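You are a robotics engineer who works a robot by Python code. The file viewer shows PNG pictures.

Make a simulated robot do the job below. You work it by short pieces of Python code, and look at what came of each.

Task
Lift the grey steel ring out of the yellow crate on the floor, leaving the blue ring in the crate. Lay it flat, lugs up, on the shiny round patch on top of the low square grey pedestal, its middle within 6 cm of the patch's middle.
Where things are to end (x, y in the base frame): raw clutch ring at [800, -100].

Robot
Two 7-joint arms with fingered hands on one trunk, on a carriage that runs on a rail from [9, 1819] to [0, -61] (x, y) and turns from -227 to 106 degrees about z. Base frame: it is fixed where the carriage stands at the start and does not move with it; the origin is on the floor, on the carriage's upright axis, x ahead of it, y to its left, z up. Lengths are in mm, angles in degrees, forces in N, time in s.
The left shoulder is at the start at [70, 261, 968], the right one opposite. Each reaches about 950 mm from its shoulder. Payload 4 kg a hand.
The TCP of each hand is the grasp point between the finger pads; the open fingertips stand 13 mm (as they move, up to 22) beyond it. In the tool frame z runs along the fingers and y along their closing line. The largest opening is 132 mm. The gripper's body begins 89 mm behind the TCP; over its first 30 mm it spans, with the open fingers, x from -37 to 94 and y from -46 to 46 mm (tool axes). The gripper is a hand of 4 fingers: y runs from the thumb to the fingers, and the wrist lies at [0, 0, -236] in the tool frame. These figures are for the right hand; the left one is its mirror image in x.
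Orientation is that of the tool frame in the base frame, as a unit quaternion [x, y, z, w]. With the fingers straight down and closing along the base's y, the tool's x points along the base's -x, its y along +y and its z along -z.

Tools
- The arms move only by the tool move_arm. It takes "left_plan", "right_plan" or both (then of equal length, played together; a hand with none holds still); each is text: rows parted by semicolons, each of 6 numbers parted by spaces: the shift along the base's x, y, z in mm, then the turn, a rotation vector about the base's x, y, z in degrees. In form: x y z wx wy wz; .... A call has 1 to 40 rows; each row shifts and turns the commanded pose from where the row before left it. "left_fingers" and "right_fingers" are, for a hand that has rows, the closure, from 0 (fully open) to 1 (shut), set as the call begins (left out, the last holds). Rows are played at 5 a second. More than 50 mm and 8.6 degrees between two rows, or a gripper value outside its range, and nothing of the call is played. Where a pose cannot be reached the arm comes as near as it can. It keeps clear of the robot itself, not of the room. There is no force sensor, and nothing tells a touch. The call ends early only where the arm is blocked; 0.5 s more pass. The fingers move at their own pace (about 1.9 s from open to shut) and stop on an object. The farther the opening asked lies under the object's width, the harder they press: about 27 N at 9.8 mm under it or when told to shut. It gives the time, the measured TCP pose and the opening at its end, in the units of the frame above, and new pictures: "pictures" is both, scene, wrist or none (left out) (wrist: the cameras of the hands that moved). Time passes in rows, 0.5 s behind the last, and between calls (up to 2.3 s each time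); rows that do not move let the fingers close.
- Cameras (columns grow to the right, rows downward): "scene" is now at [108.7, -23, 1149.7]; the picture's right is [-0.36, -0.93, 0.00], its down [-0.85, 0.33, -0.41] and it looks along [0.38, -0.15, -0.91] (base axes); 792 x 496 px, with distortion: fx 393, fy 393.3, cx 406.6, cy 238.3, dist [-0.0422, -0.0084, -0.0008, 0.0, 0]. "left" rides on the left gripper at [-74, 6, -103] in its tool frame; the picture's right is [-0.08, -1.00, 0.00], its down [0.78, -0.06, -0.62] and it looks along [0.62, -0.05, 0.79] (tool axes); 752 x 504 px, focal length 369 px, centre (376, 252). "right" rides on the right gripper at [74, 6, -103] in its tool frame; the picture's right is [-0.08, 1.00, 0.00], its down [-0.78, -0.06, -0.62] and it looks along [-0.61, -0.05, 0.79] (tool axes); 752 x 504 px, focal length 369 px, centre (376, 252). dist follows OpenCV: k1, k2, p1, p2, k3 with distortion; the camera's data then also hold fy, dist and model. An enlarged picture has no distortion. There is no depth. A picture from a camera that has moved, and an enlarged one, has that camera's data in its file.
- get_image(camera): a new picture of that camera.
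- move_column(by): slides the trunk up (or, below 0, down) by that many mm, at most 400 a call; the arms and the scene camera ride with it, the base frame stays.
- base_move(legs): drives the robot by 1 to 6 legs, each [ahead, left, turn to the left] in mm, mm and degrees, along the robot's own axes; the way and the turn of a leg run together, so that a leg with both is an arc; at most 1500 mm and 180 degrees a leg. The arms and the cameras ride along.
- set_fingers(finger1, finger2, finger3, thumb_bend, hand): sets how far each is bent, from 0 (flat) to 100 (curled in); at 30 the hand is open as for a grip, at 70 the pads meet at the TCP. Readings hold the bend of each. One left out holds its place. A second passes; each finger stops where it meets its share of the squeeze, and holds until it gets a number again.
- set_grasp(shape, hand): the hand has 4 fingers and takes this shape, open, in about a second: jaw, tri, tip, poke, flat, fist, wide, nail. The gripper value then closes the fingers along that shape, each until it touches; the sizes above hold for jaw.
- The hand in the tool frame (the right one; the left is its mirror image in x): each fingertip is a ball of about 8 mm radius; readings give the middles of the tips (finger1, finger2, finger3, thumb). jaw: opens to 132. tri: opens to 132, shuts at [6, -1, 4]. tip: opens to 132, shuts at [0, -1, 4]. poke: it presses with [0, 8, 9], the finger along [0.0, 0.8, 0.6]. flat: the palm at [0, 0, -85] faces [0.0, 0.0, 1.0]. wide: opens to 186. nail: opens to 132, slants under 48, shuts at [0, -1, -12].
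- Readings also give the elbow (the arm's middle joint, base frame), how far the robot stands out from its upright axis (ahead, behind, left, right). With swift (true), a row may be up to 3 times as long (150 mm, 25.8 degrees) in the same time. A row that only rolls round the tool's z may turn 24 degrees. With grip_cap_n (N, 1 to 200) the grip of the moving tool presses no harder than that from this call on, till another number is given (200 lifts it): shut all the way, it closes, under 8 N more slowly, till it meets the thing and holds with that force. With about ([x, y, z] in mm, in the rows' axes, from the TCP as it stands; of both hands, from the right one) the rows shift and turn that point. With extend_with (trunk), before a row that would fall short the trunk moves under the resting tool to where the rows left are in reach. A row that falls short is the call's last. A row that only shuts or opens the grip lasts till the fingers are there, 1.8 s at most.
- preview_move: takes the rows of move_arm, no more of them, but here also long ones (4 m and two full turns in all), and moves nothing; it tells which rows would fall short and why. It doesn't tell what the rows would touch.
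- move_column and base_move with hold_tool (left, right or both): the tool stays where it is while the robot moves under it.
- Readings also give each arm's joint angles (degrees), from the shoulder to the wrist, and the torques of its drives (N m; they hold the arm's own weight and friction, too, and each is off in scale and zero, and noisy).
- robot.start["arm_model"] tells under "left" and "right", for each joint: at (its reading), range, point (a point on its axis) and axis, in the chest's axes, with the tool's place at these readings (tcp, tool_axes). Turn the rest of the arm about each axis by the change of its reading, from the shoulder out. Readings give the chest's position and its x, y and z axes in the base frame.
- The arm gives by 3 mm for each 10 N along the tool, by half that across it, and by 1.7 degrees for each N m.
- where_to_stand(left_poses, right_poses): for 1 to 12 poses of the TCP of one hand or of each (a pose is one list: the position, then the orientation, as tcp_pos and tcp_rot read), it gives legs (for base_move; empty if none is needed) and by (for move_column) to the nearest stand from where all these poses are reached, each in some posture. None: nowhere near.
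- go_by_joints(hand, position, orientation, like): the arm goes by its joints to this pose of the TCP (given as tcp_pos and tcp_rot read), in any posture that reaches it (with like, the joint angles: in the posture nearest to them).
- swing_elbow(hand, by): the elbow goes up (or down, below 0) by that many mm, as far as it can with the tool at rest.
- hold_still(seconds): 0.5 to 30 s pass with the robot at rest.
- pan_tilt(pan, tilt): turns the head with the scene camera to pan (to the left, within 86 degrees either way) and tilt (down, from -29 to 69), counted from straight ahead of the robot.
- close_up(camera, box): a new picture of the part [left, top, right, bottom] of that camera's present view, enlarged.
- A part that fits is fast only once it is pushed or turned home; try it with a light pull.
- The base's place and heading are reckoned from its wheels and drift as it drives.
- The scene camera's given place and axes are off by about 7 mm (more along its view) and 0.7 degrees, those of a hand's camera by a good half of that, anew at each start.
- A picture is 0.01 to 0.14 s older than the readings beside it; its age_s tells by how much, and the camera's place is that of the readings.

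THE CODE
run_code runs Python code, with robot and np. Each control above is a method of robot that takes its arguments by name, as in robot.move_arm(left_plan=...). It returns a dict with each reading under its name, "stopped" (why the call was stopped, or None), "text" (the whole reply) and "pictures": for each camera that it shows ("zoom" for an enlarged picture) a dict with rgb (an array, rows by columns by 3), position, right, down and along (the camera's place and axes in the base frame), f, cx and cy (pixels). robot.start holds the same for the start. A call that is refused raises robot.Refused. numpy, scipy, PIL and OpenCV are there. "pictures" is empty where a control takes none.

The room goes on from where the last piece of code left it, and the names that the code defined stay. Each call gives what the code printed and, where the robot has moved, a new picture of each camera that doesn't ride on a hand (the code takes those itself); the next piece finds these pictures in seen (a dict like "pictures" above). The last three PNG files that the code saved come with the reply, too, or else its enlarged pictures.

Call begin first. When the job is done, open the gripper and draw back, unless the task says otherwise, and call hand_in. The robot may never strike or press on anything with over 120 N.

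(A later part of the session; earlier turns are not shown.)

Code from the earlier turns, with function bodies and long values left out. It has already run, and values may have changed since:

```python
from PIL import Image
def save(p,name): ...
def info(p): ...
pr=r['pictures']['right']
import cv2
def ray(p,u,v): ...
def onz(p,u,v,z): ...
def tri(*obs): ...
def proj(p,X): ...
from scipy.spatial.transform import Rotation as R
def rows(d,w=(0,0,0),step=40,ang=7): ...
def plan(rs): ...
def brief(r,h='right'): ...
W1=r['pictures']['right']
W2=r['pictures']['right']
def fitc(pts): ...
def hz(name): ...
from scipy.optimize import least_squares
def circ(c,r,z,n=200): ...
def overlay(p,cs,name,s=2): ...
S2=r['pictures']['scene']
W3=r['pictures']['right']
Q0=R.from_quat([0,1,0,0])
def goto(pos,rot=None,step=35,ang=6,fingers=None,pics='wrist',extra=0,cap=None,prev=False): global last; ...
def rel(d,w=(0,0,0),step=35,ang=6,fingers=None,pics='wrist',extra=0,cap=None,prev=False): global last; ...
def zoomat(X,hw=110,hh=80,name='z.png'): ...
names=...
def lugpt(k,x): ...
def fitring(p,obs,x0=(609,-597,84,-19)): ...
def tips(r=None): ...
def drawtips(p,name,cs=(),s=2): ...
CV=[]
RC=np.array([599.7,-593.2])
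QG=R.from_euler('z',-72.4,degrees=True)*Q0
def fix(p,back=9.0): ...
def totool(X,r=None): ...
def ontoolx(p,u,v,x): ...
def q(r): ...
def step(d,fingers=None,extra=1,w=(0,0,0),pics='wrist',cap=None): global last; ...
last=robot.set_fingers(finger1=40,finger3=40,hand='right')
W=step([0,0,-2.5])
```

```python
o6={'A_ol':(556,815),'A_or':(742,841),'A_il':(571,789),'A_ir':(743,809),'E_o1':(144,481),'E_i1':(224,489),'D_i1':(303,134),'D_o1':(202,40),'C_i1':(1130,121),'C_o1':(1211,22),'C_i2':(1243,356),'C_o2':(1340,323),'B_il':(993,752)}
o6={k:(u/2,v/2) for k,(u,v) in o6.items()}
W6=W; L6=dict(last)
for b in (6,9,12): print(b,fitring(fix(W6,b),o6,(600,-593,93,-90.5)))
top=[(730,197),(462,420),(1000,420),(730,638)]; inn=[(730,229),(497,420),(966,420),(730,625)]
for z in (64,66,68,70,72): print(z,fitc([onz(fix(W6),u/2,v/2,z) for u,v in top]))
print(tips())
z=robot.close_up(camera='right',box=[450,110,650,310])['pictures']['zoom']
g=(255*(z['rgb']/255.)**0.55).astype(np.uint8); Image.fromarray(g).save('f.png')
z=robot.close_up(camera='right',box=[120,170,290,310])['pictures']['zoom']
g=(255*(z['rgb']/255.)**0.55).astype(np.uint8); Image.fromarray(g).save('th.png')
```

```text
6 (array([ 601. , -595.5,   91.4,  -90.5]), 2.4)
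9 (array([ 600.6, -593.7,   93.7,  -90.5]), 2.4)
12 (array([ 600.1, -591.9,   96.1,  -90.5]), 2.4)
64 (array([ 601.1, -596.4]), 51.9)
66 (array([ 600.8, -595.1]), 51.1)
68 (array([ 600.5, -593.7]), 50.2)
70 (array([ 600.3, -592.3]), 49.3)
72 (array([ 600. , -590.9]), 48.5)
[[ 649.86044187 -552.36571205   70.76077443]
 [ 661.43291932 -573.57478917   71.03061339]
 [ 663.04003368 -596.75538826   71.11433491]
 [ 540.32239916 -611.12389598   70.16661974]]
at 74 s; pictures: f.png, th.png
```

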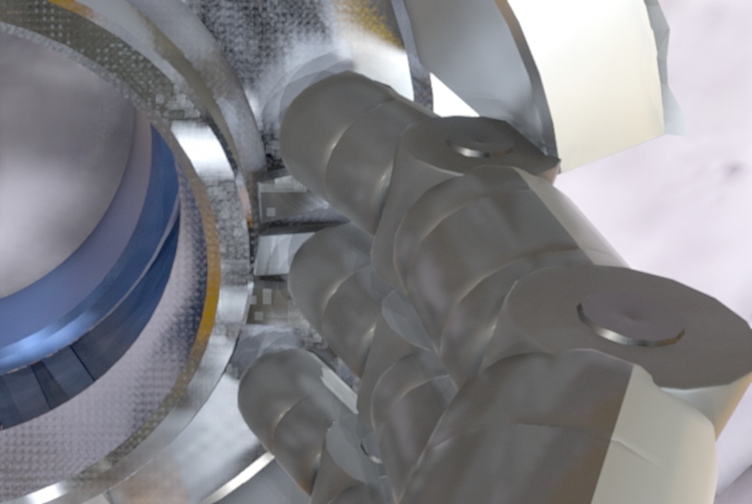

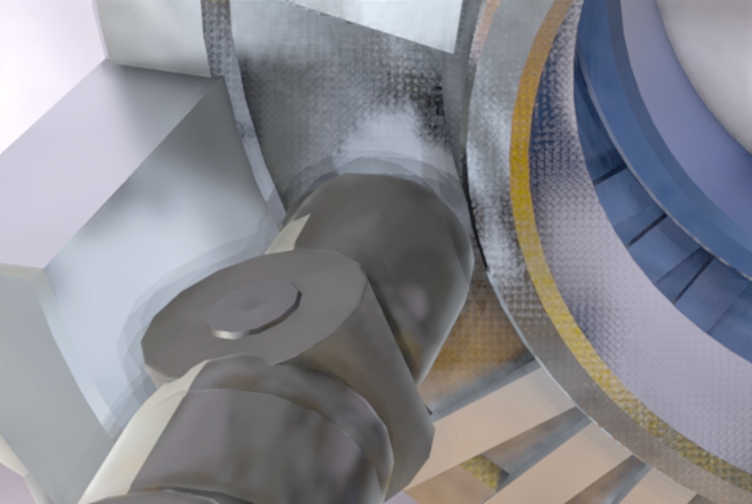

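```python
c6=np.array([600.6,-593.7]); Wf=fix(W6)
def zfor(p,u,v,r,c):
    zs=np.arange(30,100,0.1); return round(float(zs[np.argmin([abs(np.linalg.norm(onz(p,u,v,z)[:2]-c)-r) for z in zs])]),1)
print('rim',[zfor(Wf,u/2,v/2,90,c6) for u,v in [(248,260),(262,180),(258,370),(800,710),(900,685),(500,655)]])
print('lug base inner',[zfor(Wf,u/2,v/2,80,c6) for u,v in [(328,385),(592,675),(743,690),(958,630)]])
print('lug base outer',[zfor(Wf,u/2,v/2,90,c6) for u,v in [(259,378)]])
# triangulate rib corners between views (gap at 89 deg, 161 deg)
c0=fix(CV[0][0]);c1=fix(CV[1][0]);c2=fix(CV[2][0])
for n,o in {'161 inner a':[(c1,202,168),(c2,383,72)],'17 inner':[(c0,496,385),(c1,603,237)],
 '233 in':[(c0,224,154),(c1,225,286)]}.items(): pass
save(CV[1][0],'k1.png'); save(W6,'k2.png')
overlay(Wf,[(circ(c6,90,58),(255,0,0)),(circ(c6,90,62),(0,255,0)),(circ(c6,55.5,55),(0,255,255)),(circ(c6,50.1,68.3),(255,0,255))],'o1.png')
```

```text
rim [60.0, 59.1, 60.5, 59.9, 59.2, 58.7]
lug base inner [56.3, 61.7, 59.5, 58.9]
lug base outer [60.8]
at 74 s; pictures: k1.png, k2.png, o1.png
```

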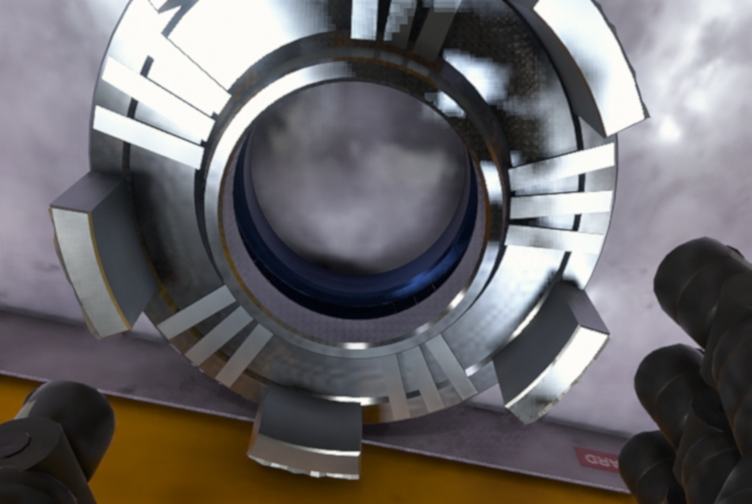

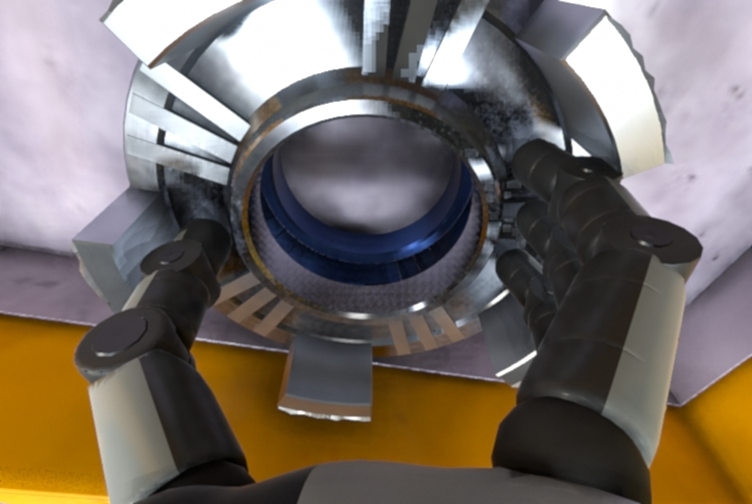

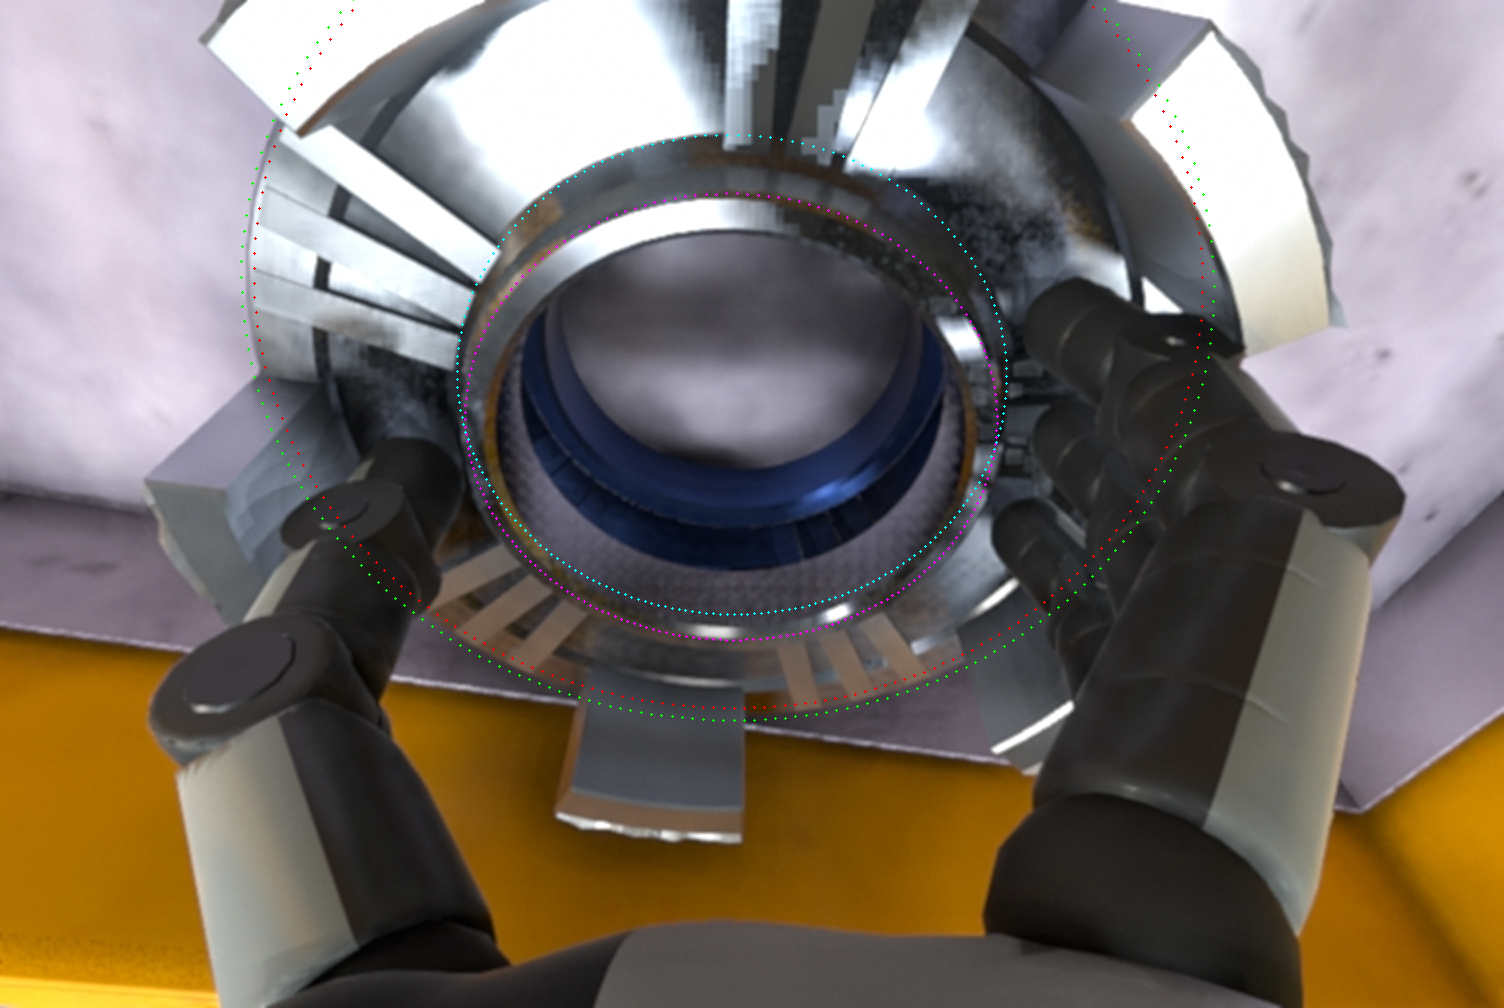

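```python
W=step([-0.3,-0.8,2.0])
W=step([0,0,0],fingers=1.0,extra=8); G0=W; LG0=dict(last)
drawtips(fix(W),'d1.png',[(circ(c6,50.5,68.5),(0,255,0))])
```

```text
None [601.1, -592.2, 75.2] [0.592, 0.806, 0.001, 0.003] 107.6 [41.0, 37.0, 40.0, 38.0] [0.03, 16.22, 0.29, -3.63, -0.39, 0.24, 0.1] [[23.0, 56.4, 4.7], [-0.3, 63.2, 4.7], [-22.5, 56.9, 4.6], [0.1, -63.6, 4.5]]
None [601.6, -592.4, 75.5] [0.592, 0.806, 0.002, 0.003] 85.0 [45.0, 42.0, 45.0, 43.0] [0.0, 15.12, -0.94, -3.33, -0.36, -0.13, 0.03] [[22.9, 49.3, 5.2], [-0.7, 53.7, 4.6], [-23.8, 48.9, 5.6], [-0.3, -59.7, 3.6]]
at 77 s; pictures: scene, d1.png
```

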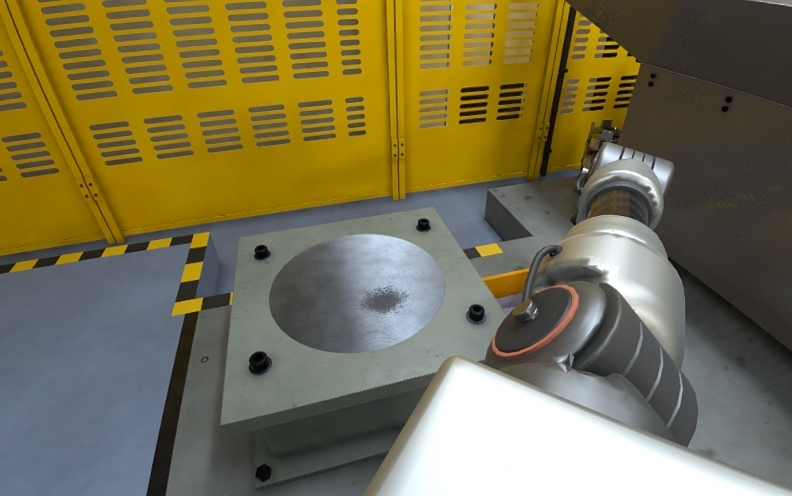

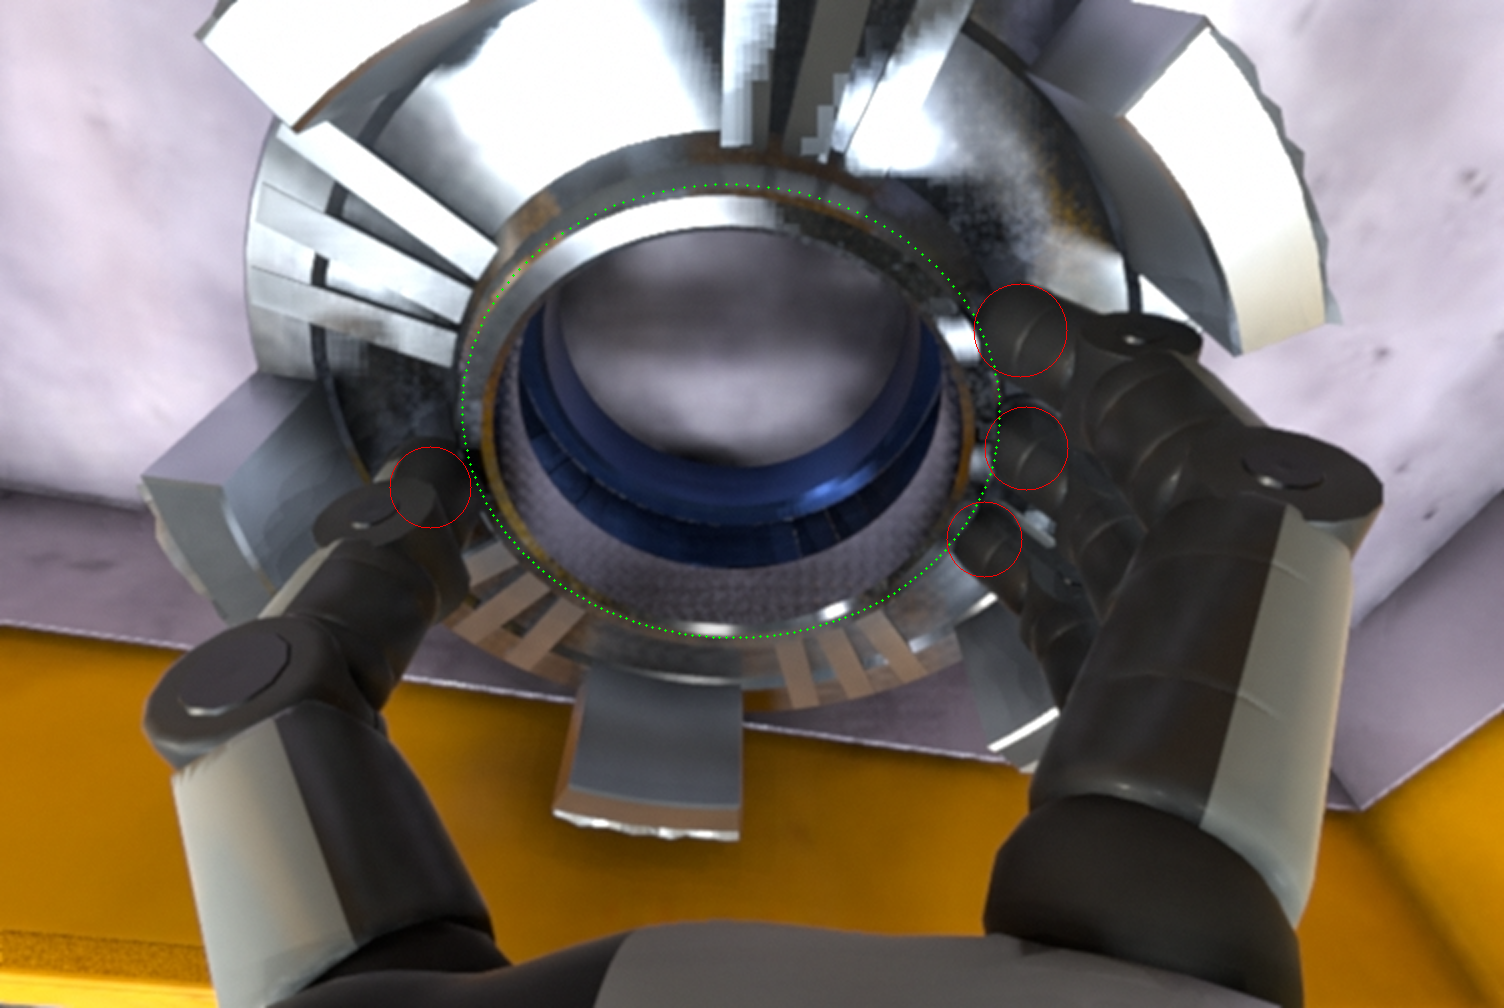

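```python
og={'A_ol':(553,813),'A_or':(739,839),'A_il':(568,787),'A_ir':(740,807),'E_o1':(141,478),'E_i1':(221,486),'D_i1':(299,131),'D_o1':(197,37),'C_i1':(1126,118),'C_o1':(1206,19),'C_i2':(1239,354),'C_o2':(1336,321),'B_il':(990,750)}
og={k:(u/2,v/2) for k,(u,v) in og.items()}
def edge(p):
    g=cv2.GaussianBlur(cv2.cvtColor(p['rgb'],cv2.COLOR_RGB2GRAY).astype(np.float32),(0,0),1.0)
    return np.sqrt(np.hypot(cv2.Sobel(g,cv2.CV_32F,1,0),cv2.Sobel(g,cv2.CV_32F,0,1)))
def track(p0,p1,keys=('A_il','A_ir','E_i1','D_i1','C_i1','C_i2'),h=12,s=14):
    e0,e1=edge(p0),edge(p1); out={}
    for k in keys:
        u,v=map(int,np.round(og[k])); m=cv2.matchTemplate(e1[max(0,v-h-s):v+h+s+1,u-h-s:u+h+s+1],e0[v-h:v+h+1,u-h:u+h+1],cv2.TM_CCOEFF_NORMED)
        _,mx,_,l=cv2.minMaxLoc(m); out[k]=(l[0]-s,l[1]-s,round(mx,2))
    return out
W=rel([0,0,9],step=1.5,extra=2); q(last); print(track(G0,W))
W=rel([0,0,9],step=1.5,extra=2); q(last); print(track(G0,W)); G1=W
drawtips(fix(W),'d1.png')
```

```text
t 78.6 stopped None
  right tcp_pos [599.0, -592.6, 76.0]
  right tcp_rot [0.593, 0.805, 0.002, 0.0]
  right width 84.0
  right bend [46.0, 43.0, 45.0, 43.0]
  right joint angles [42.2, 92.0, -123.5, 68.7, 158.5, -24.2, -44.7]
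  right joint torques [-0.14, 22.82, -0.13, -6.4, -0.82, 0.11, -0.01]
  right elbow [488.0, -451.5, 604.2]
  chest [0.8, -40.9, 624.1] [1.8, -40.5, 44.1]
None [599.0, -592.6, 76.0] [0.593, 0.805, 0.002, 0.0] 84.0 [46.0, 43.0, 45.0, 43.0] [-0.14, 22.82, -0.13, -6.4, -0.82, 0.11, -0.01] [[23.6, 48.3, 5.1], [-0.4, 53.2, 5.3], [-23.8, 48.9, 5.6], [-0.3, -59.7, 3.6]]
{'A_il': (0, -3, 0.98), 'A_ir': (-1, -3, 0.97), 'E_i1': (3, -3, 0.86), 'D_i1': (2, -1, 0.95), 'C_i1': (-5, -1, 0.98), 'C_i2': (-5, -2, 0.94)}
t 80.7 stopped None
  right tcp_pos [599.1, -593.4, 90.5]
  right tcp_rot [0.593, 0.805, 0.0, 0.0]
  right width 2.2
  right bend [70.0, 69.0, 69.0, 69.0]
  right joint angles [41.6, 94.5, -120.8, 71.5, 153.1, -24.3, -40.8]
  right joint torques [-0.01, 17.11, 0.26, -3.95, -0.39, 0.0, 0.02]
  right elbow [480.7, -457.2, 615.0]
  chest [0.5, -41.5, 624.3] [1.8, -40.5, 44.1]
None [599.1, -593.4, 90.5] [0.593, 0.805, 0.0, 0.0] 2.2 [70.0, 69.0, 69.0, 69.0] [-0.01, 17.11, 0.26, -3.95, -0.39, 0.0, 0.02] [[23.1, 7.0, 5.2], [0.0, 10.0, 5.1], [-22.9, 10.2, 4.7], [0.3, -10.1, 3.8]]
{'A_il': (-13, 2, 0.42), 'A_ir': (14, 3, 0.24), 'E_i1': (-14, -8, 0.57), 'D_i1': (-1, 14, 0.37), 'C_i1': (-2, 6, 0.53), 'C_i2': (-11, -8, 0.44)}
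at 81 s; pictures: scene, d1.png
```

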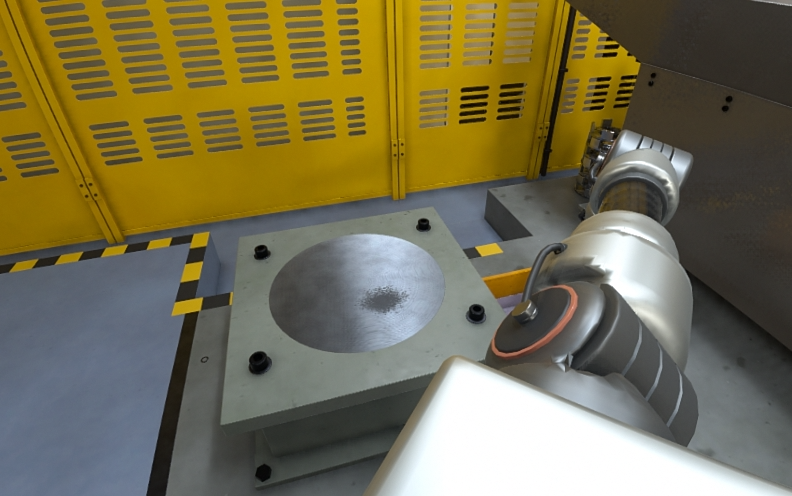

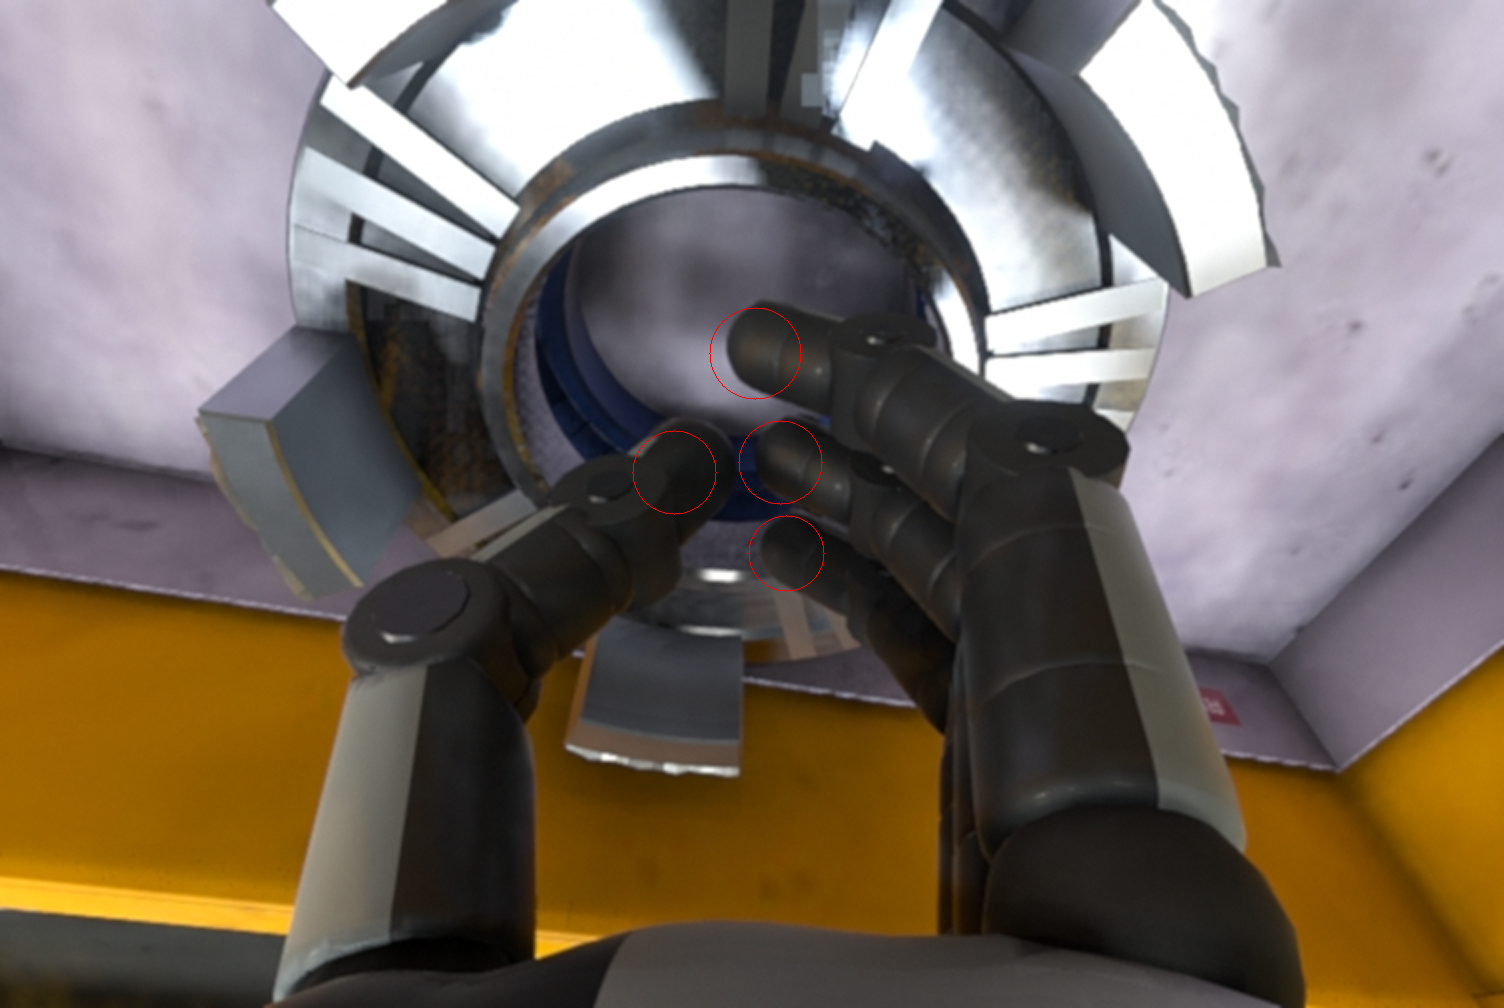

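```python
SH=W; LSH=dict(last)
print('shut f1 DIP',ontoolx(fix(SH),441,169,33),'PIP',ontoolx(fix(SH),524,218,34),'thumb DIP',ontoolx(fix(SH),305,242,10),'PIP',ontoolx(fix(SH),212,300,11))
W=goto([600,-594,185],QG,step=15,extra=1)
W=step([0,0,0],fingers=0.0,extra=8)
z=robot.close_up(camera='right',box=[180,0,570,290])['pictures']['zoom']; save(z,'z.png'); ZC=z
overlay(fix(z),[(np.array([lugpt(k,(600.3,-593.5,93.5,-18.5)) for k in names]),(255,0,0)),(circ(c6,50.5,68.5),(0,255,0))],'o1.png')
```

```text
shut f1 DIP [ 33.   25.8 -12.6] PIP [ 34.   39.9 -41.6] thumb DIP [ 10.  -18.2 -12.2] PIP [ 11.  -40.1 -38.1]
t 82.8 stopped None
  right tcp_pos [599.5, -593.8, 185.7]
  right tcp_rot [0.588, 0.809, 0.0, 0.002]
  right width 0.0
  right bend [75.0, 68.0, 74.0, 70.0]
  right joint angles [32.4, 109.8, -103.8, 87.1, 134.8, -27.8, -27.0]
  right joint torques [-0.99, 18.31, 1.58, -4.2, -0.35, 0.01, 0.0]
  right elbow [440.8, -477.0, 701.5]
  chest [0.4, -41.5, 624.3] [1.8, -40.5, 44.1]
None [599.4, -593.8, 185.5] [0.588, 0.809, 0.0, 0.002] 131.4 [30.0, 30.0, 30.0, 30.0] [-1.81, 19.18, 1.8, -3.81, -0.4, 0.11, 0.04] [[22.8, 74.2, 5.0], [-0.3, 74.0, 4.9], [-22.8, 73.9, 5.7], [0.8, -74.3, 4.2]]
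at 85 s; pictures: scene, z.png, o1.png
```

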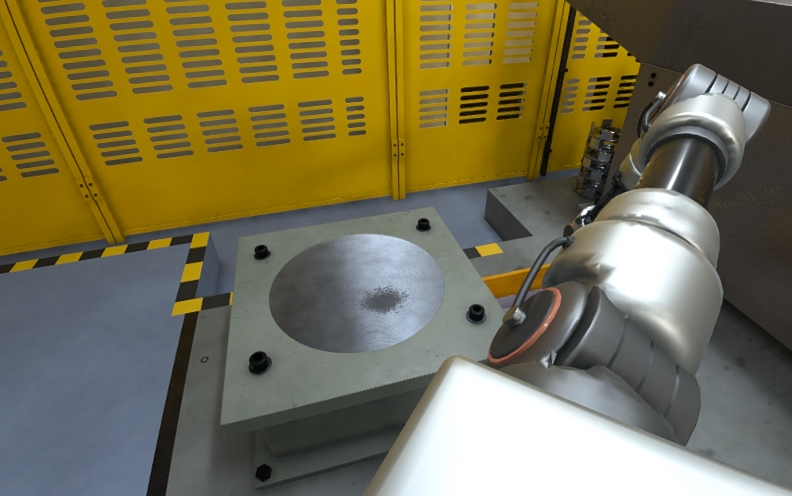

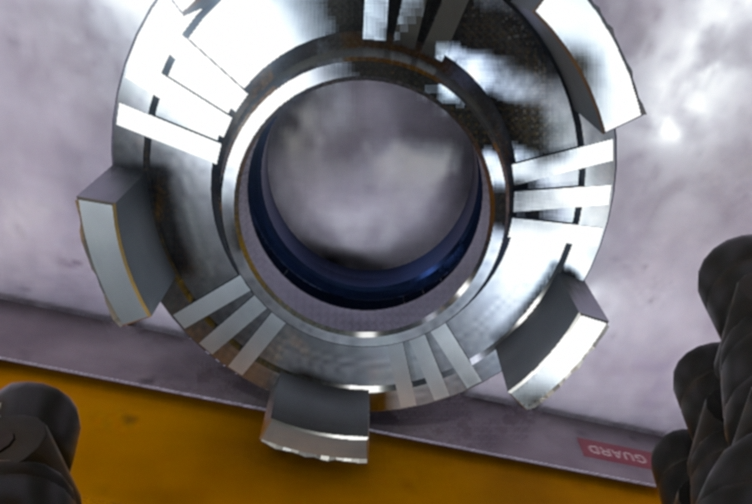

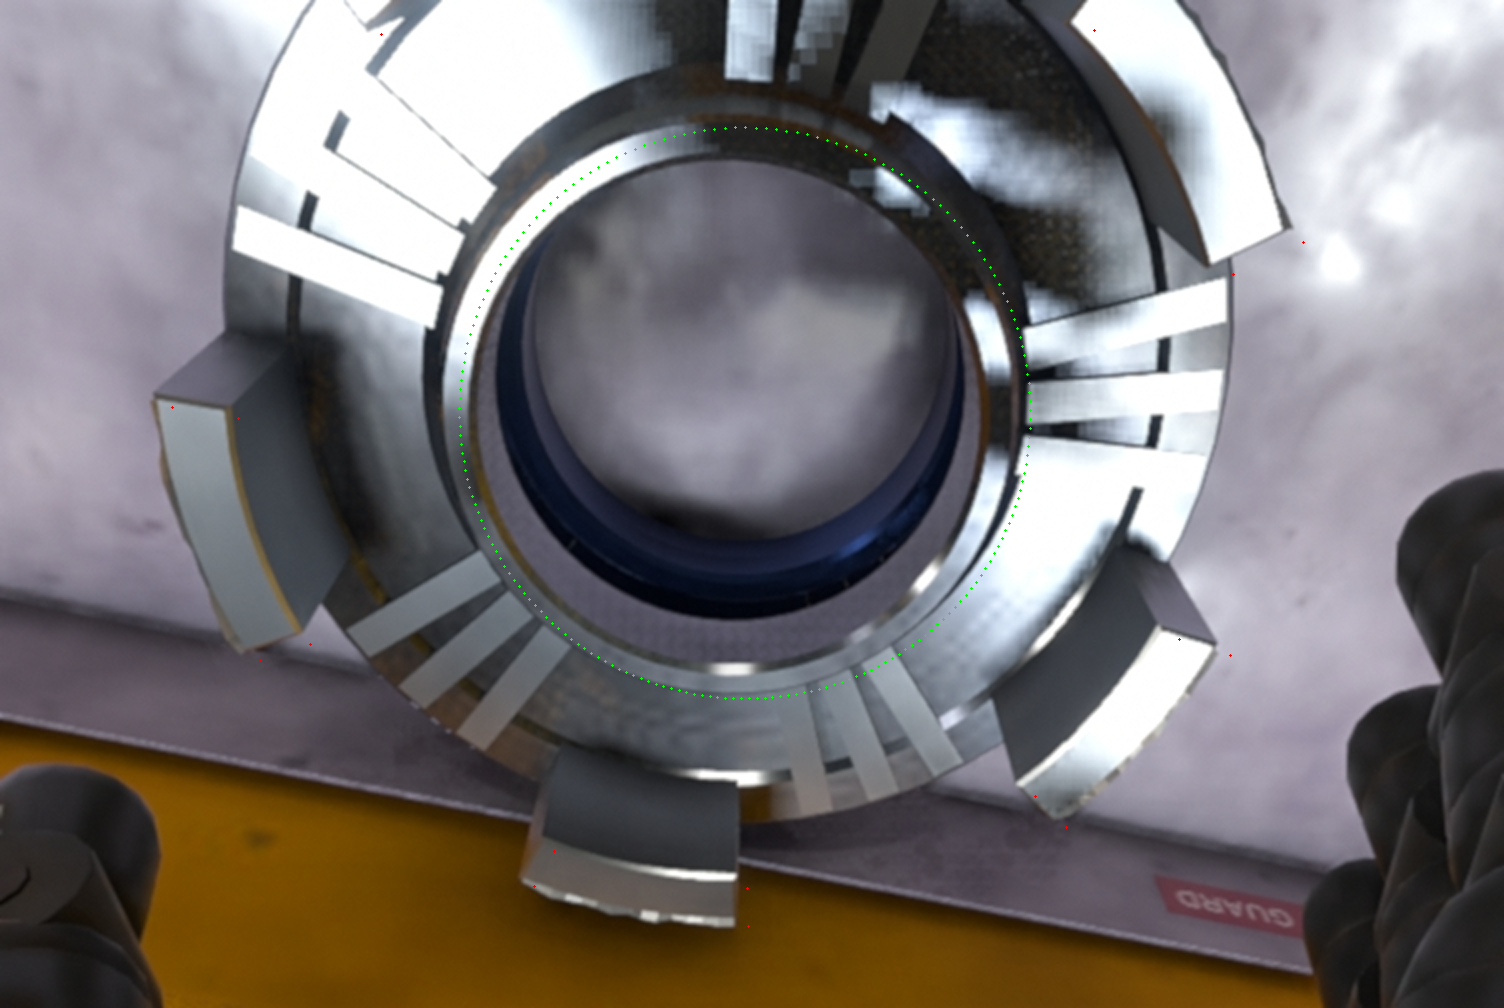

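```python
AM=robot.start['arm_model']
def fk(h,qq):
    m=AM[h]; Rm=np.eye(3); t=np.zeros(3); pts=[]
    for i in range(7):
        p=np.array(m['point'][i]); a=np.array(m['axis'][i]); pts.append(Rm@p+t)
        Ri=R.from_rotvec(a/np.linalg.norm(a)*np.radians(qq[i]-m['at'][i])).as_matrix()
        t=Rm@(p-Ri@p)+t; Rm=Rm@Ri
    return Rm@np.array(m['tcp'])+t, Rm@np.array(m['tool_axes']).T, np.array(pts)
def chest(x,y,z,th): return np.array([x,y,z]),R.from_euler('z',th,degrees=True).as_matrix()
def ik(h,pos,Rt,ch,q0,reg=0.02):
    c,Rc=ch; pc=Rc.T@(np.array(pos)-c); Rtc=Rc.T@Rt
    lo,hi=np.array(AM[h]['range']).T; lo=lo+4; hi=hi-4
    def f(qq):
        p,Rr,_=fk(h,qq); return np.r_[p-pc,R.from_matrix(Rtc@Rr.T).as_rotvec(degrees=True)*4,reg*(qq-q0)]
    s=least_squares(f,np.clip(q0,lo+1,hi-1),bounds=(lo,hi),max_nfev=60)
    p,Rr,pts=fk(h,s.x); return s.x,np.linalg.norm(s.fun[:6]),(Rc@pts.T).T+c
p,Rr,pts=fk('right',last['right_joint angles']); c,Rc=chest(*last['chest position'],44.1); print(Rc@p+c,last['right_tcp_pos'],Rc@pts[3]+c,last['right_elbow'])
def toolR(yaz,tilt_az,tilt):
    # tool y along azimuth yaz, fingers down, then tilted so that the fingers point toward tilt_az
    Rb=R.from_euler('z',yaz-90,degrees=True)*Q0
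    ax=np.array([np.sin(np.radians(tilt_az)),-np.cos(np.radians(tilt_az)),0])
    return R.from_rotvec(ax*np.radians(tilt))*Rb
def lugc(a,z=78,r=85): return np.array([600+r*np.cos(np.radians(a)),-594+r*np.sin(np.radians(a)),z])
for nm,aL,aR in (('B-D',53.5,197.5),('C-E',125.5,269.5)):
  for th in (-55,-45,-35,-25):
    ch=chest(0,-55,530,th); out=[]
    for h,a,sg in (('left',aL,1),('right',aR,-1)):
        sh=ch[0]+ch[1]@np.array([70,261*sg,0]); P_=lugc(a); az=np.degrees(np.arctan2(*(P_-sh)[[1,0]]))
        ds=[]
        for tilt in (0,10,20,30):
            wr=P_-236*toolR(a,az,tilt).apply([0,0,1]); ds.append(round(np.linalg.norm(wr-sh)))
        out.append((h,round(az),ds))
    print(nm,th,out)
print([np.linalg.norm(fk('right',[0,60,0,q4,0,0,0])[2][5]-np.array([70,-261,0])).round() for q4 in (2,10,20,30,40)])
```

```text
[ 600.3392641  -594.28612534  184.79215642] [599.4, -593.8, 185.5] [ 441.40348173 -480.25358523  702.64421847] [440.8, -477.0, 701.5]
B-D -55 [('left', -55, [722, 684, 650, 622]), ('right', -27, [809, 770, 736, 706])]
B-D -45 [('left', -55, [766, 728, 694, 665]), ('right', -27, [764, 726, 691, 663])]
B-D -35 [('left', -55, [811, 773, 738, 709]), ('right', -27, [719, 681, 647, 619])]
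B-D -25 [('left', -55, [856, 818, 782, 752]), ('right', -28, [675, 638, 605, 577])]
C-E -55 [('left', -62, [671, 634, 601, 574]), ('right', -28, [904, 866, 830, 800])]
C-E -45 [('left', -62, [716, 678, 645, 617]), ('right', -28, [859, 820, 785, 755])]
C-E -35 [('left', -62, [761, 723, 688, 660]), ('right', -28, [814, 775, 740, 711])]
C-E -25 [('left', -61, [804, 766, 731, 702]), ('right', -29, [770, 731, 697, 668])]
[np.float64(707.0), np.float64(709.0), np.float64(706.0), np.float64(698.0), np.float64(685.0)]
at 85 s; pictures: none, as the robot has not moved
```

```python
def caps(h,qq,ch):
    c,Rc=ch; p,Rr,pts=fk(h,qq)
    m=AM[h]; Rm=np.eye(3); axs=[]
    for i in range(7):
        a=np.array(m['axis'][i]); a=a/np.linalg.norm(a); axs.append(Rm@a); Rm=Rm@R.from_rotvec(a*np.radians(qq[i]-m['at'][i])).as_matrix()
    W5_=pts[4]+axs[4]*((pts[5]-pts[4])@axs[4]); off=W5_-pts[5]; off/=np.linalg.norm(off); z=Rr[:,2]; xx=Rr[:,0]*(1 if h=='right' else -1)
    L=[('upper',pts[1],pts[3],58),('fore',pts[3],W5_,45),('wrist',W5_+off*15,pts[5],50),('hand',pts[5]-z*15,p-z*110,48),('cam',p-z*140+xx*40,p-z*105+xx*78,20)]
    return [(n,Rc@a+c,Rc@b+c,r) for n,a,b,r in L]
def samp(a,b,n=14): return a+(b-a)*np.linspace(0,1,n)[:,None]
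def boxd(X,lo,hi): return np.linalg.norm(np.maximum(np.maximum(np.array(lo)-X,X-np.array(hi)),0),axis=1)
OBS={'ped':([522,-382,0],[1080,175,252]),'bolt':([610,-340,0],[660,-290,275]),'crateL':([390,-452,0],[870,-425,138]),'crateR':([390,-722,0],[870,-692,138]),'crateN':([385,-722,0],[420,-425,138])}
def envclear(C): return min((round(float(boxd(samp(a,b),*bx).min()-r)),n,o) for n,a,b,r in C for o,bx in OBS.items())
def selfclear(C1,C2): return min((round(float(np.linalg.norm(samp(a,b)[:,None]-samp(c,d)[None],axis=2).min()-r-s)),n,m) for n,a,b,r in C1 for m,c,d,s in C2)
rng=np.random.default_rng(0)
def sols(h,pos,Rt,ch,n=14):
    lo,hi=np.array(AM[h]['range']).T; out=[]
    for i in range(n):
        q0=np.array([rng.uniform(20,100),rng.uniform(0,70),rng.uniform(-130,0),40,rng.uniform(-150,150),rng.uniform(-60,60),rng.uniform(-150,150)])
        qq,e,pts=ik(h,pos,Rt.as_matrix(),ch,q0,0.005)
        if e<1.5: out.append((qq,pts))
    return out
ch=chest(0,-57,528,-46)
PL=lugc(53.5-10,78); PR=lugc(197.5+10,78)
RL=toolR(53.5-5,-40,28)
SL=sols('left',PL,RL,ch)
for qq,pts in SL: print('L',np.round(qq),np.round(pts[3]),envclear(caps('left',qq,ch)))
for nm,RR in (('fingers in',toolR(17.5+5,-15,25)),('fingers out',toolR(197.5+5,-15,25))):
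    SR=sols('right',PR,RR,ch)
    for qq,pts in SR: print(nm,np.round(qq),np.round(pts[3]),envclear(caps('right',qq,ch)),[selfclear(caps('left',s[0],ch),caps('right',qq,ch))[0] for s in SL])
```

```text
L [  78.    6. -119.   30.  -88.   42.  -51.] [ 496. -179.  436.] (15, 'hand', 'crateL')
L [ 47. -12.  14.  48. 160.  65. -87.] [ 389. -181.  301.] (-6, 'fore', 'ped')
L [  68.    9.  -78.   32. -126.   53.  -55.] [ 496. -159.  394.] (15, 'hand', 'crateL')
L [  74.    8. -101.   30. -106.   46.  -52.] [ 498. -169.  419.] (15, 'hand', 'crateL')
L [ 47. -12.  14.  48. 160.  65. -87.] [ 389. -181.  301.] (-6, 'fore', 'ped')
L [  83.    3. -143.   31.  -64.   35.  -53.] [ 490. -192.  457.] (15, 'hand', 'crateL')
L [  69.    9.  -83.   31. -121.   51.  -54.] [ 497. -161.  400.] (15, 'hand', 'crateL')
L [  76.   10. -115.   56.   62.  -47.  162.] [ 512. -156.  423.] (-10, 'fore', 'ped')
L [  65.    8.  -67.   33. -135.   55.  -57.] [ 493. -155.  381.] (13, 'fore', 'bolt')
L [ 53.   4. -57.  49.  24. -65. 136.] [ 450. -150.  318.] (-10, 'fore', 'ped')
L [ 57.   7. -69.  51.  32. -62. 142.] [ 471. -143.  333.] (-13, 'fore', 'ped')
L [ 61.   9. -79.  52.  39. -60. 147.] [ 486. -141.  351.] (-13, 'fore', 'ped')
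L [ 50.  -2. -41.  46.  11. -66. 128.] [ 420. -164.  305.] (-1, 'fore', 'ped')
fingers in [ 68.   4. -92.  50.  64. -50. -14.] [ 106. -532.  384.] (19, 'cam', 'crateN') [70, 70, 70, 70, 70, 70, 70, 31, 70, 3, 8, 13, -3]
fingers in [  80.   -3. -143.   27.  -37.   35.  128.] [ 138. -522.  436.] (19, 'cam', 'crateN') [89, 89, 89, 89, 89, 89, 89, 87, 89, 53, 61, 67, 44]
fingers in [ 51. -12. -31.  40.  18. -65. -40.] [ 134. -440.  322.] (19, 'cam', 'crateN') [42, 42, 42, 42, 42, 42, 42, 18, 42, -15, -8, -2, -23]
fingers in [  77.   -2. -129.   24.  -53.   38.  131.] [ 134. -522.  424.] (19, 'cam', 'crateN') [89, 89, 89, 89, 89, 89, 89, 87, 89, 53, 61, 67, 44]
fingers in [  76.   -1. -126.   24.  -57.   39.  131.] [ 133. -522.  421.] (19, 'cam', 'crateN') [89, 89, 89, 89, 89, 89, 89, 87, 89, 54, 61, 67, 44]
fingers in [ 61.   2. -75.  48.  52. -57. -21.] [ 104. -512.  353.] (19, 'cam', 'crateN') [62, 62, 62, 62, 62, 62, 62, 26, 62, -3, 2, 8, -10]
fingers in [  80.    1. -122.   52.   89.  -35.   -8.] [ 129. -537.  446.] (19, 'cam', 'crateN') [78, 78, 78, 78, 78, 78, 78, 37, 78, 9, 14, 19, 4]
fingers in [  72.    4. -103.   51.   72.  -45.  -11.] [ 111. -538.  406.] (19, 'cam', 'crateN') [74, 74, 74, 74, 74, 74, 74, 34, 74, 6, 11, 16, 0]
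fingers in [ 51. -19. -10.  36.   1. -65. -49.] [ 155. -412.  333.] (19, 'cam', 'crateN') [35, 35, 35, 35, 35, 35, 35, 18, 35, -15, -7, -1, -24]
fingers in [ 70.  -0. -92.  22. -91.  46. 133.] [ 127. -518.  400.] (19, 'cam', 'crateN') [89, 89, 89, 89, 89, 89, 89, 87, 89, 54, 61, 67, 44]
fingers out [  87.   -6. -143.   50.  114.  -26.  166.] [ 158. -511.  481.] (24, 'hand', 'crateN') [71, 71, 71, 71, 71, 71, 71, 32, 71, 3, 8, 14, -3]
fingers out [  87.   -6. -143.   50.  114.  -26.  166.] [ 158. -511.  481.] (24, 'hand', 'crateN') [71, 71, 71, 71, 71, 71, 71, 32, 71, 3, 8, 14, -3]
fingers out [  79.   -3. -143.   27.  -37.   35.  -52.] [ 138. -522.  436.] (24, 'hand', 'crateN') [89, 89, 89, 89, 89, 89, 89, 87, 89, 53, 61, 67, 44]
fingers out [ 51. -10. -35.  41.  21. -65. 142.] [ 130. -446.  321.] (24, 'hand', 'crateN') [43, 43, 43, 43, 43, 43, 43, 18, 43, -14, -7, -1, -22]
fingers out [ 51. -17. -17.  37.   6. -65. 134.] [ 149. -419.  328.] (24, 'hand', 'crateN') [37, 37, 37, 37, 37, 37, 37, 18, 37, -15, -8, -2, -24]
fingers out [ 70.  -0. -94.  22. -90.  46. -47.] [ 127. -518.  401.] (24, 'hand', 'crateN') [89, 89, 89, 89, 89, 89, 89, 87, 89, 53, 61, 67, 44]
fingers out [  62.   -1.  -49.   25. -132.   55.  -50.] [ 119. -508.  370.] (24, 'hand', 'crateN') [89, 89, 89, 89, 89, 89, 89, 87, 89, 53, 61, 67, 44]
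fingers out [ 51. -15. -23.  38.  11. -65. 137.] [ 143. -427.  325.] (24, 'hand', 'crateN') [39, 39, 39, 39, 39, 39, 39, 18, 39, -15, -8, -2, -24]
fingers out [ 66.   3. -88.  50.  62. -51. 164.] [ 105. -529.  377.] (24, 'hand', 'crateN') [69, 69, 69, 69, 69, 69, 69, 30, 69, 1, 7, 12, -5]
fingers out [ 51. -18. -14.  36.   4. -65. 133.] [ 152. -416.  330.] (24, 'hand', 'crateN') [36, 36, 36, 36, 36, 36, 36, 18, 36, -15, -8, -2, -24]
fingers out [  87.   -6. -143.   50.  114.  -26.  166.] [ 158. -511.  481.] (24, 'hand', 'crateN') [71, 71, 71, 71, 71, 71, 71, 32, 71, 3, 8, 14, -3]
at 85 s; pictures: none, as the robot has not moved
```

```python
for uv in [(519,325),(601,285),(499,170),(427,197)]: print(uv,np.round(onz(S2,*uv,138)))
print('ring in S2',np.round(onz(S2,510,252,68.5)))
for uv in [(122,25),(145,2),(636,5),(300,441),(480,441)]: print(uv,np.round(onz(fix(W2),*uv,135)))
last=robot.move_column(by=330); brief(last); brief(last,'left')
last=robot.base_move(legs=[[0,0,-44]],hold_tool='right'); brief(last); brief(last,'left')
r=robot.pan_tilt(pan=-86,tilt=38); A4=r['pictures']['scene']; save(A4,'a.png')
```

```text
(519, 325) [ 379. -449.  138.]
(601, 285) [ 380. -705.  138.]
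(499, 170) [ 855. -705.  138.]
(427, 197) [ 846. -440.  138.]
ring in S2 [ 604. -593.   68.]
(122, 25) [ 374. -704.  135.]
(145, 2) [ 365. -687.  135.]
(636, 5) [ 386. -430.  135.]
(300, 441) [ 851. -705.  135.]
(480, 441) [ 869. -466.  135.]
t 90.3 stopped None
  right tcp_pos [599.5, -593.6, 515.5]
  right tcp_rot [0.588, 0.809, 0.0, 0.002]
  right width 131.4
  right bend [30.0, 30.0, 30.0, 30.0]
  right joint angles [31.0, 110.1, -102.7, 87.4, 135.8, -27.7, -27.7]
  right joint torques [-1.93, 19.74, 1.89, -3.82, -0.39, 0.1, 0.04]
  right elbow [443.6, -480.9, 1029.9]
  chest [-0.5, -40.0, 952.0] [1.8, -40.5, 44.1]
t 90.3 stopped None
  left tcp_pos [284.3, 559.5, 671.1]
  left tcp_rot [-0.118, 0.956, -0.035, -0.265]
  left width 132.0
  left bend [30.0, 30.0, 30.0, 30.0]
  left joint angles [86.0, 17.7, -94.7, 64.1, 98.5, -112.7, 107.9]
  left joint torques [26.87, 1.75, 7.92, -0.98, -0.77, -0.83, -0.06]
  left elbow [74.2, 509.0, 924.4]
  chest [-0.5, -40.0, 952.0] [1.8, -40.5, 44.1]
t 96.9 stopped None
  right tcp_pos [601.4, -592.9, 514.8]
  right tcp_rot [0.589, 0.808, -0.001, -0.002]
  right width 131.4
  right bend [30.0, 30.0, 30.0, 30.0]
  right joint angles [48.3, 54.2, -56.0, 74.9, 68.4, -82.8, -2.6]
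  right joint torques [17.88, 9.2, 7.4, 2.25, -0.86, 0.09, 0.01]
  right elbow [262.8, -586.9, 806.7]
  chest [-0.4, -40.0, 952.0] [-0.6, -39.1, 0.5]
t 96.9 stopped None
  left tcp_pos [618.0, 195.7, 671.4]
  left tcp_rot [0.248, 0.931, 0.067, -0.259]
  left width 132.0
  left bend [30.0, 30.0, 30.0, 30.0]
  left joint angles [86.1, 17.7, -94.7, 64.1, 98.6, -112.8, 107.9]
  left joint torques [26.32, 1.91, 7.82, -1.0, -0.79, -0.76, -0.03]
  left elbow [432.2, 304.6, 924.5]
  chest [-0.4, -40.0, 952.0] [-0.6, -39.1, 0.5]
at 98 s; pictures: scene, a.png
```

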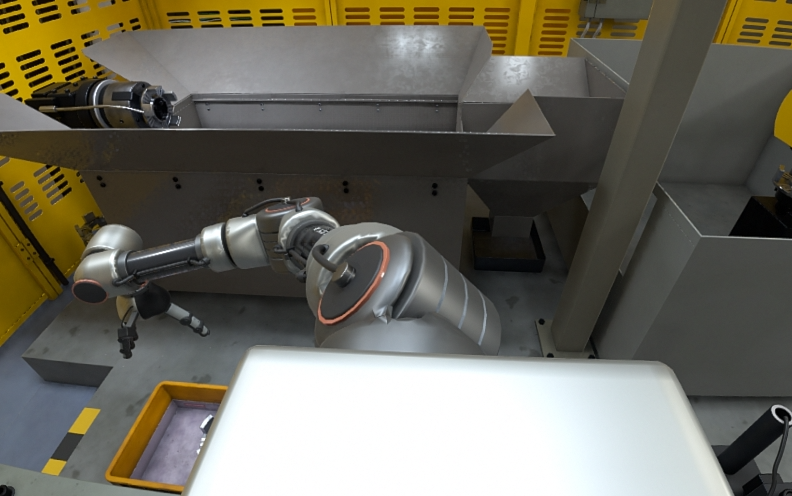

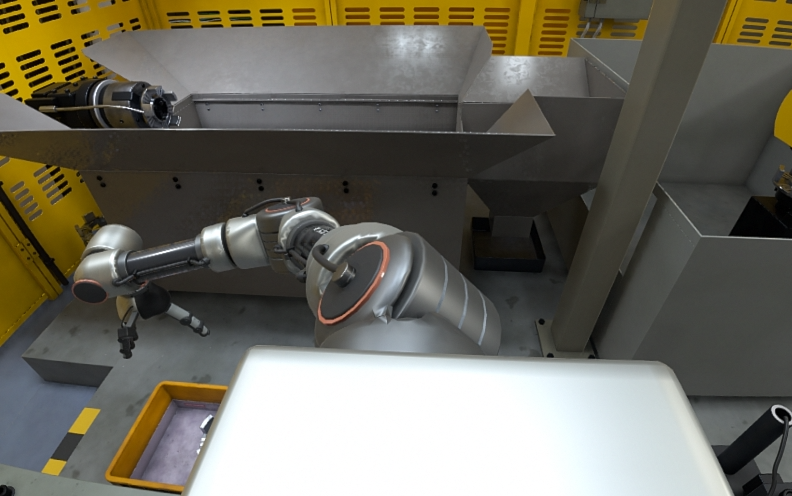

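```python
print('post',np.round(onz(A4,565,355,0)),'hopper foot',np.round(onz(A4,250,297,0)))
for z in (300,500,700,900): print(z,np.round(onz(A4,781,414,z)),np.round(onz(A4,722,465,z)))
last=robot.move_column(by=-120); print(last['stopped'])
r=robot.pan_tilt(pan=-86,tilt=42); A5=r['pictures']['scene']; save(A5,'a.png')
```

```text
post [ -438. -1001.     0.] hopper foot [  781. -1189.     0.]
300 [-804. -631.  300.] [-592. -509.  300.]
500 [-606. -517.  500.] [-443. -423.  500.]
700 [-409. -402.  700.] [-294. -337.  700.]
900 [-211. -288.  900.] [-145. -250.  900.]
None
at 101 s; pictures: scene, a.png
```

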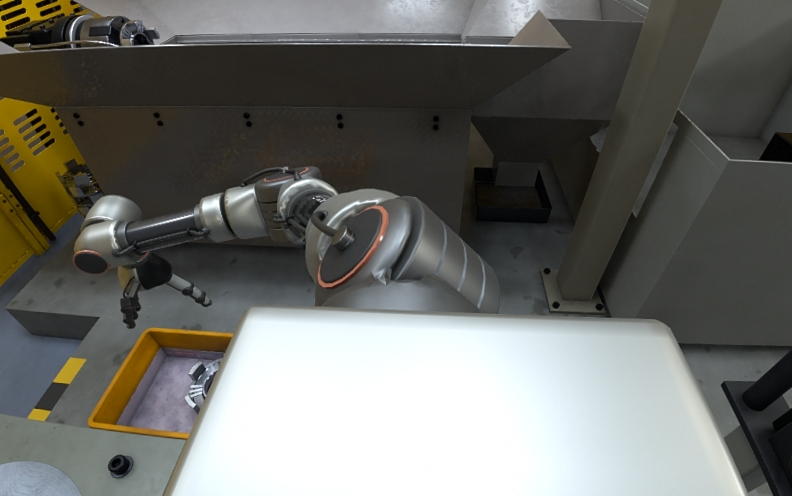

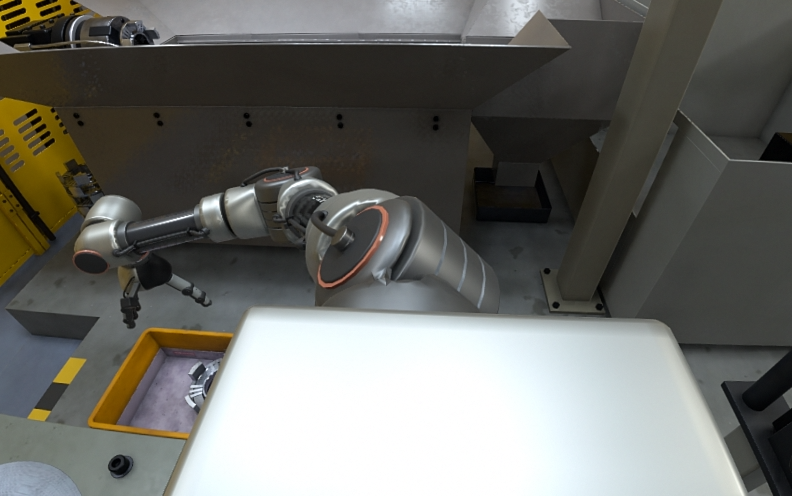

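```python
print('tube base',tri((A5,753,399),(A4,727,463)))
print('plate corner',tri((A5,721,383),(A4,711,447)))
print('hopper lip corner',tri((A5,570,47),(A4,555,134)))
for z in (400,450,500,550,600): print(z,np.round(onz(A5,721,383,z)),np.round(onz(A5,790,495,z)))
for th in (-20,-35,-46): 
    c,Rc=chest(0,-57,528,th); print(th,np.round(c+Rc@[70,-261,0]),np.round(c+Rc@[-100,-170,0]))
```

```text
tube base (array([-529.2, -471.3,  399.3]), [1.4, 1.4])
plate corner (array([-591.9, -564.8,  279.5]), [10.6, 10.6])
hopper lip corner (array([ -218.4, -1017. ,   805.8]), [1.7, 1.7])
400 [-482. -502.  400.] [-510. -313.  400.]
450 [-441. -473.  450.] [-466. -299.  450.]
500 [-399. -444.  500.] [-422. -285.  500.]
550 [-357. -416.  550.] [-378. -270.  550.]
600 [-316. -387.  600.] [-335. -256.  600.]
-20 [ -23. -326.  528.] [-152. -183.  528.]
-35 [ -92. -311.  528.] [-179. -139.  528.]
-46 [-139. -289.  528.] [-192. -103.  528.]
at 101 s; pictures: none, as the robot has not moved
```

```python
def up(p,box,name,s=3):
    im=p['rgb'][box[1]:box[3],box[0]:box[2]]; Image.fromarray(cv2.resize(im,None,fx=s,fy=s,interpolation=cv2.INTER_CUBIC)).save(name)
def line(a,b,n=60): return samp(np.array(a,float),np.array(b,float),n)
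print(tri((fix(W1),477,330),(fix(pr),367,378)),tri((fix(W1),311,336),(fix(pr),222,383)))
for nm,p,pts in (('W3',W3,[(564,0),(549,0),(502,335),(490,330),(520,170),(533,170)]),('W2',W2,[(638,10),(614,10),(600,120),(580,115),(505,430),(495,415)]),('W1',W1,[(530,0),(518,0),(480,325),(471,320)])):
    print(nm,[np.round(onz(fix(p),*uv,133))[:2].tolist() for uv in pts])
overlay(fix(W3),[(line([380,-435,133],[850,-435,133]),(255,0,0)),(line([380,-450,133],[850,-450,133]),(0,255,0)),(line([380,-460,5],[850,-460,5]),(0,255,255)),(line([525,-375,250],[700,-375,250]),(255,0,255))],'o1.png')
```

```text
(array([ 853.7, -430.3,  131.7]), [0.6, 0.6]) (array([ 836.7, -707.1,  139.8]), [0.5, 0.5])
W3 [[443.0, -425.0], [442.0, -437.0], [843.0, -424.0], [830.0, -442.0], [584.0, -437.0], [586.0, -424.0]]
W2 [[389.0, -427.0], [388.0, -440.0], [447.0, -430.0], [443.0, -444.0], [846.0, -435.0], [807.0, -453.0]]
W1 [[396.0, -424.0], [395.0, -435.0], [841.0, -427.0], [827.0, -442.0]]
at 101 s; pictures: o1.png
```

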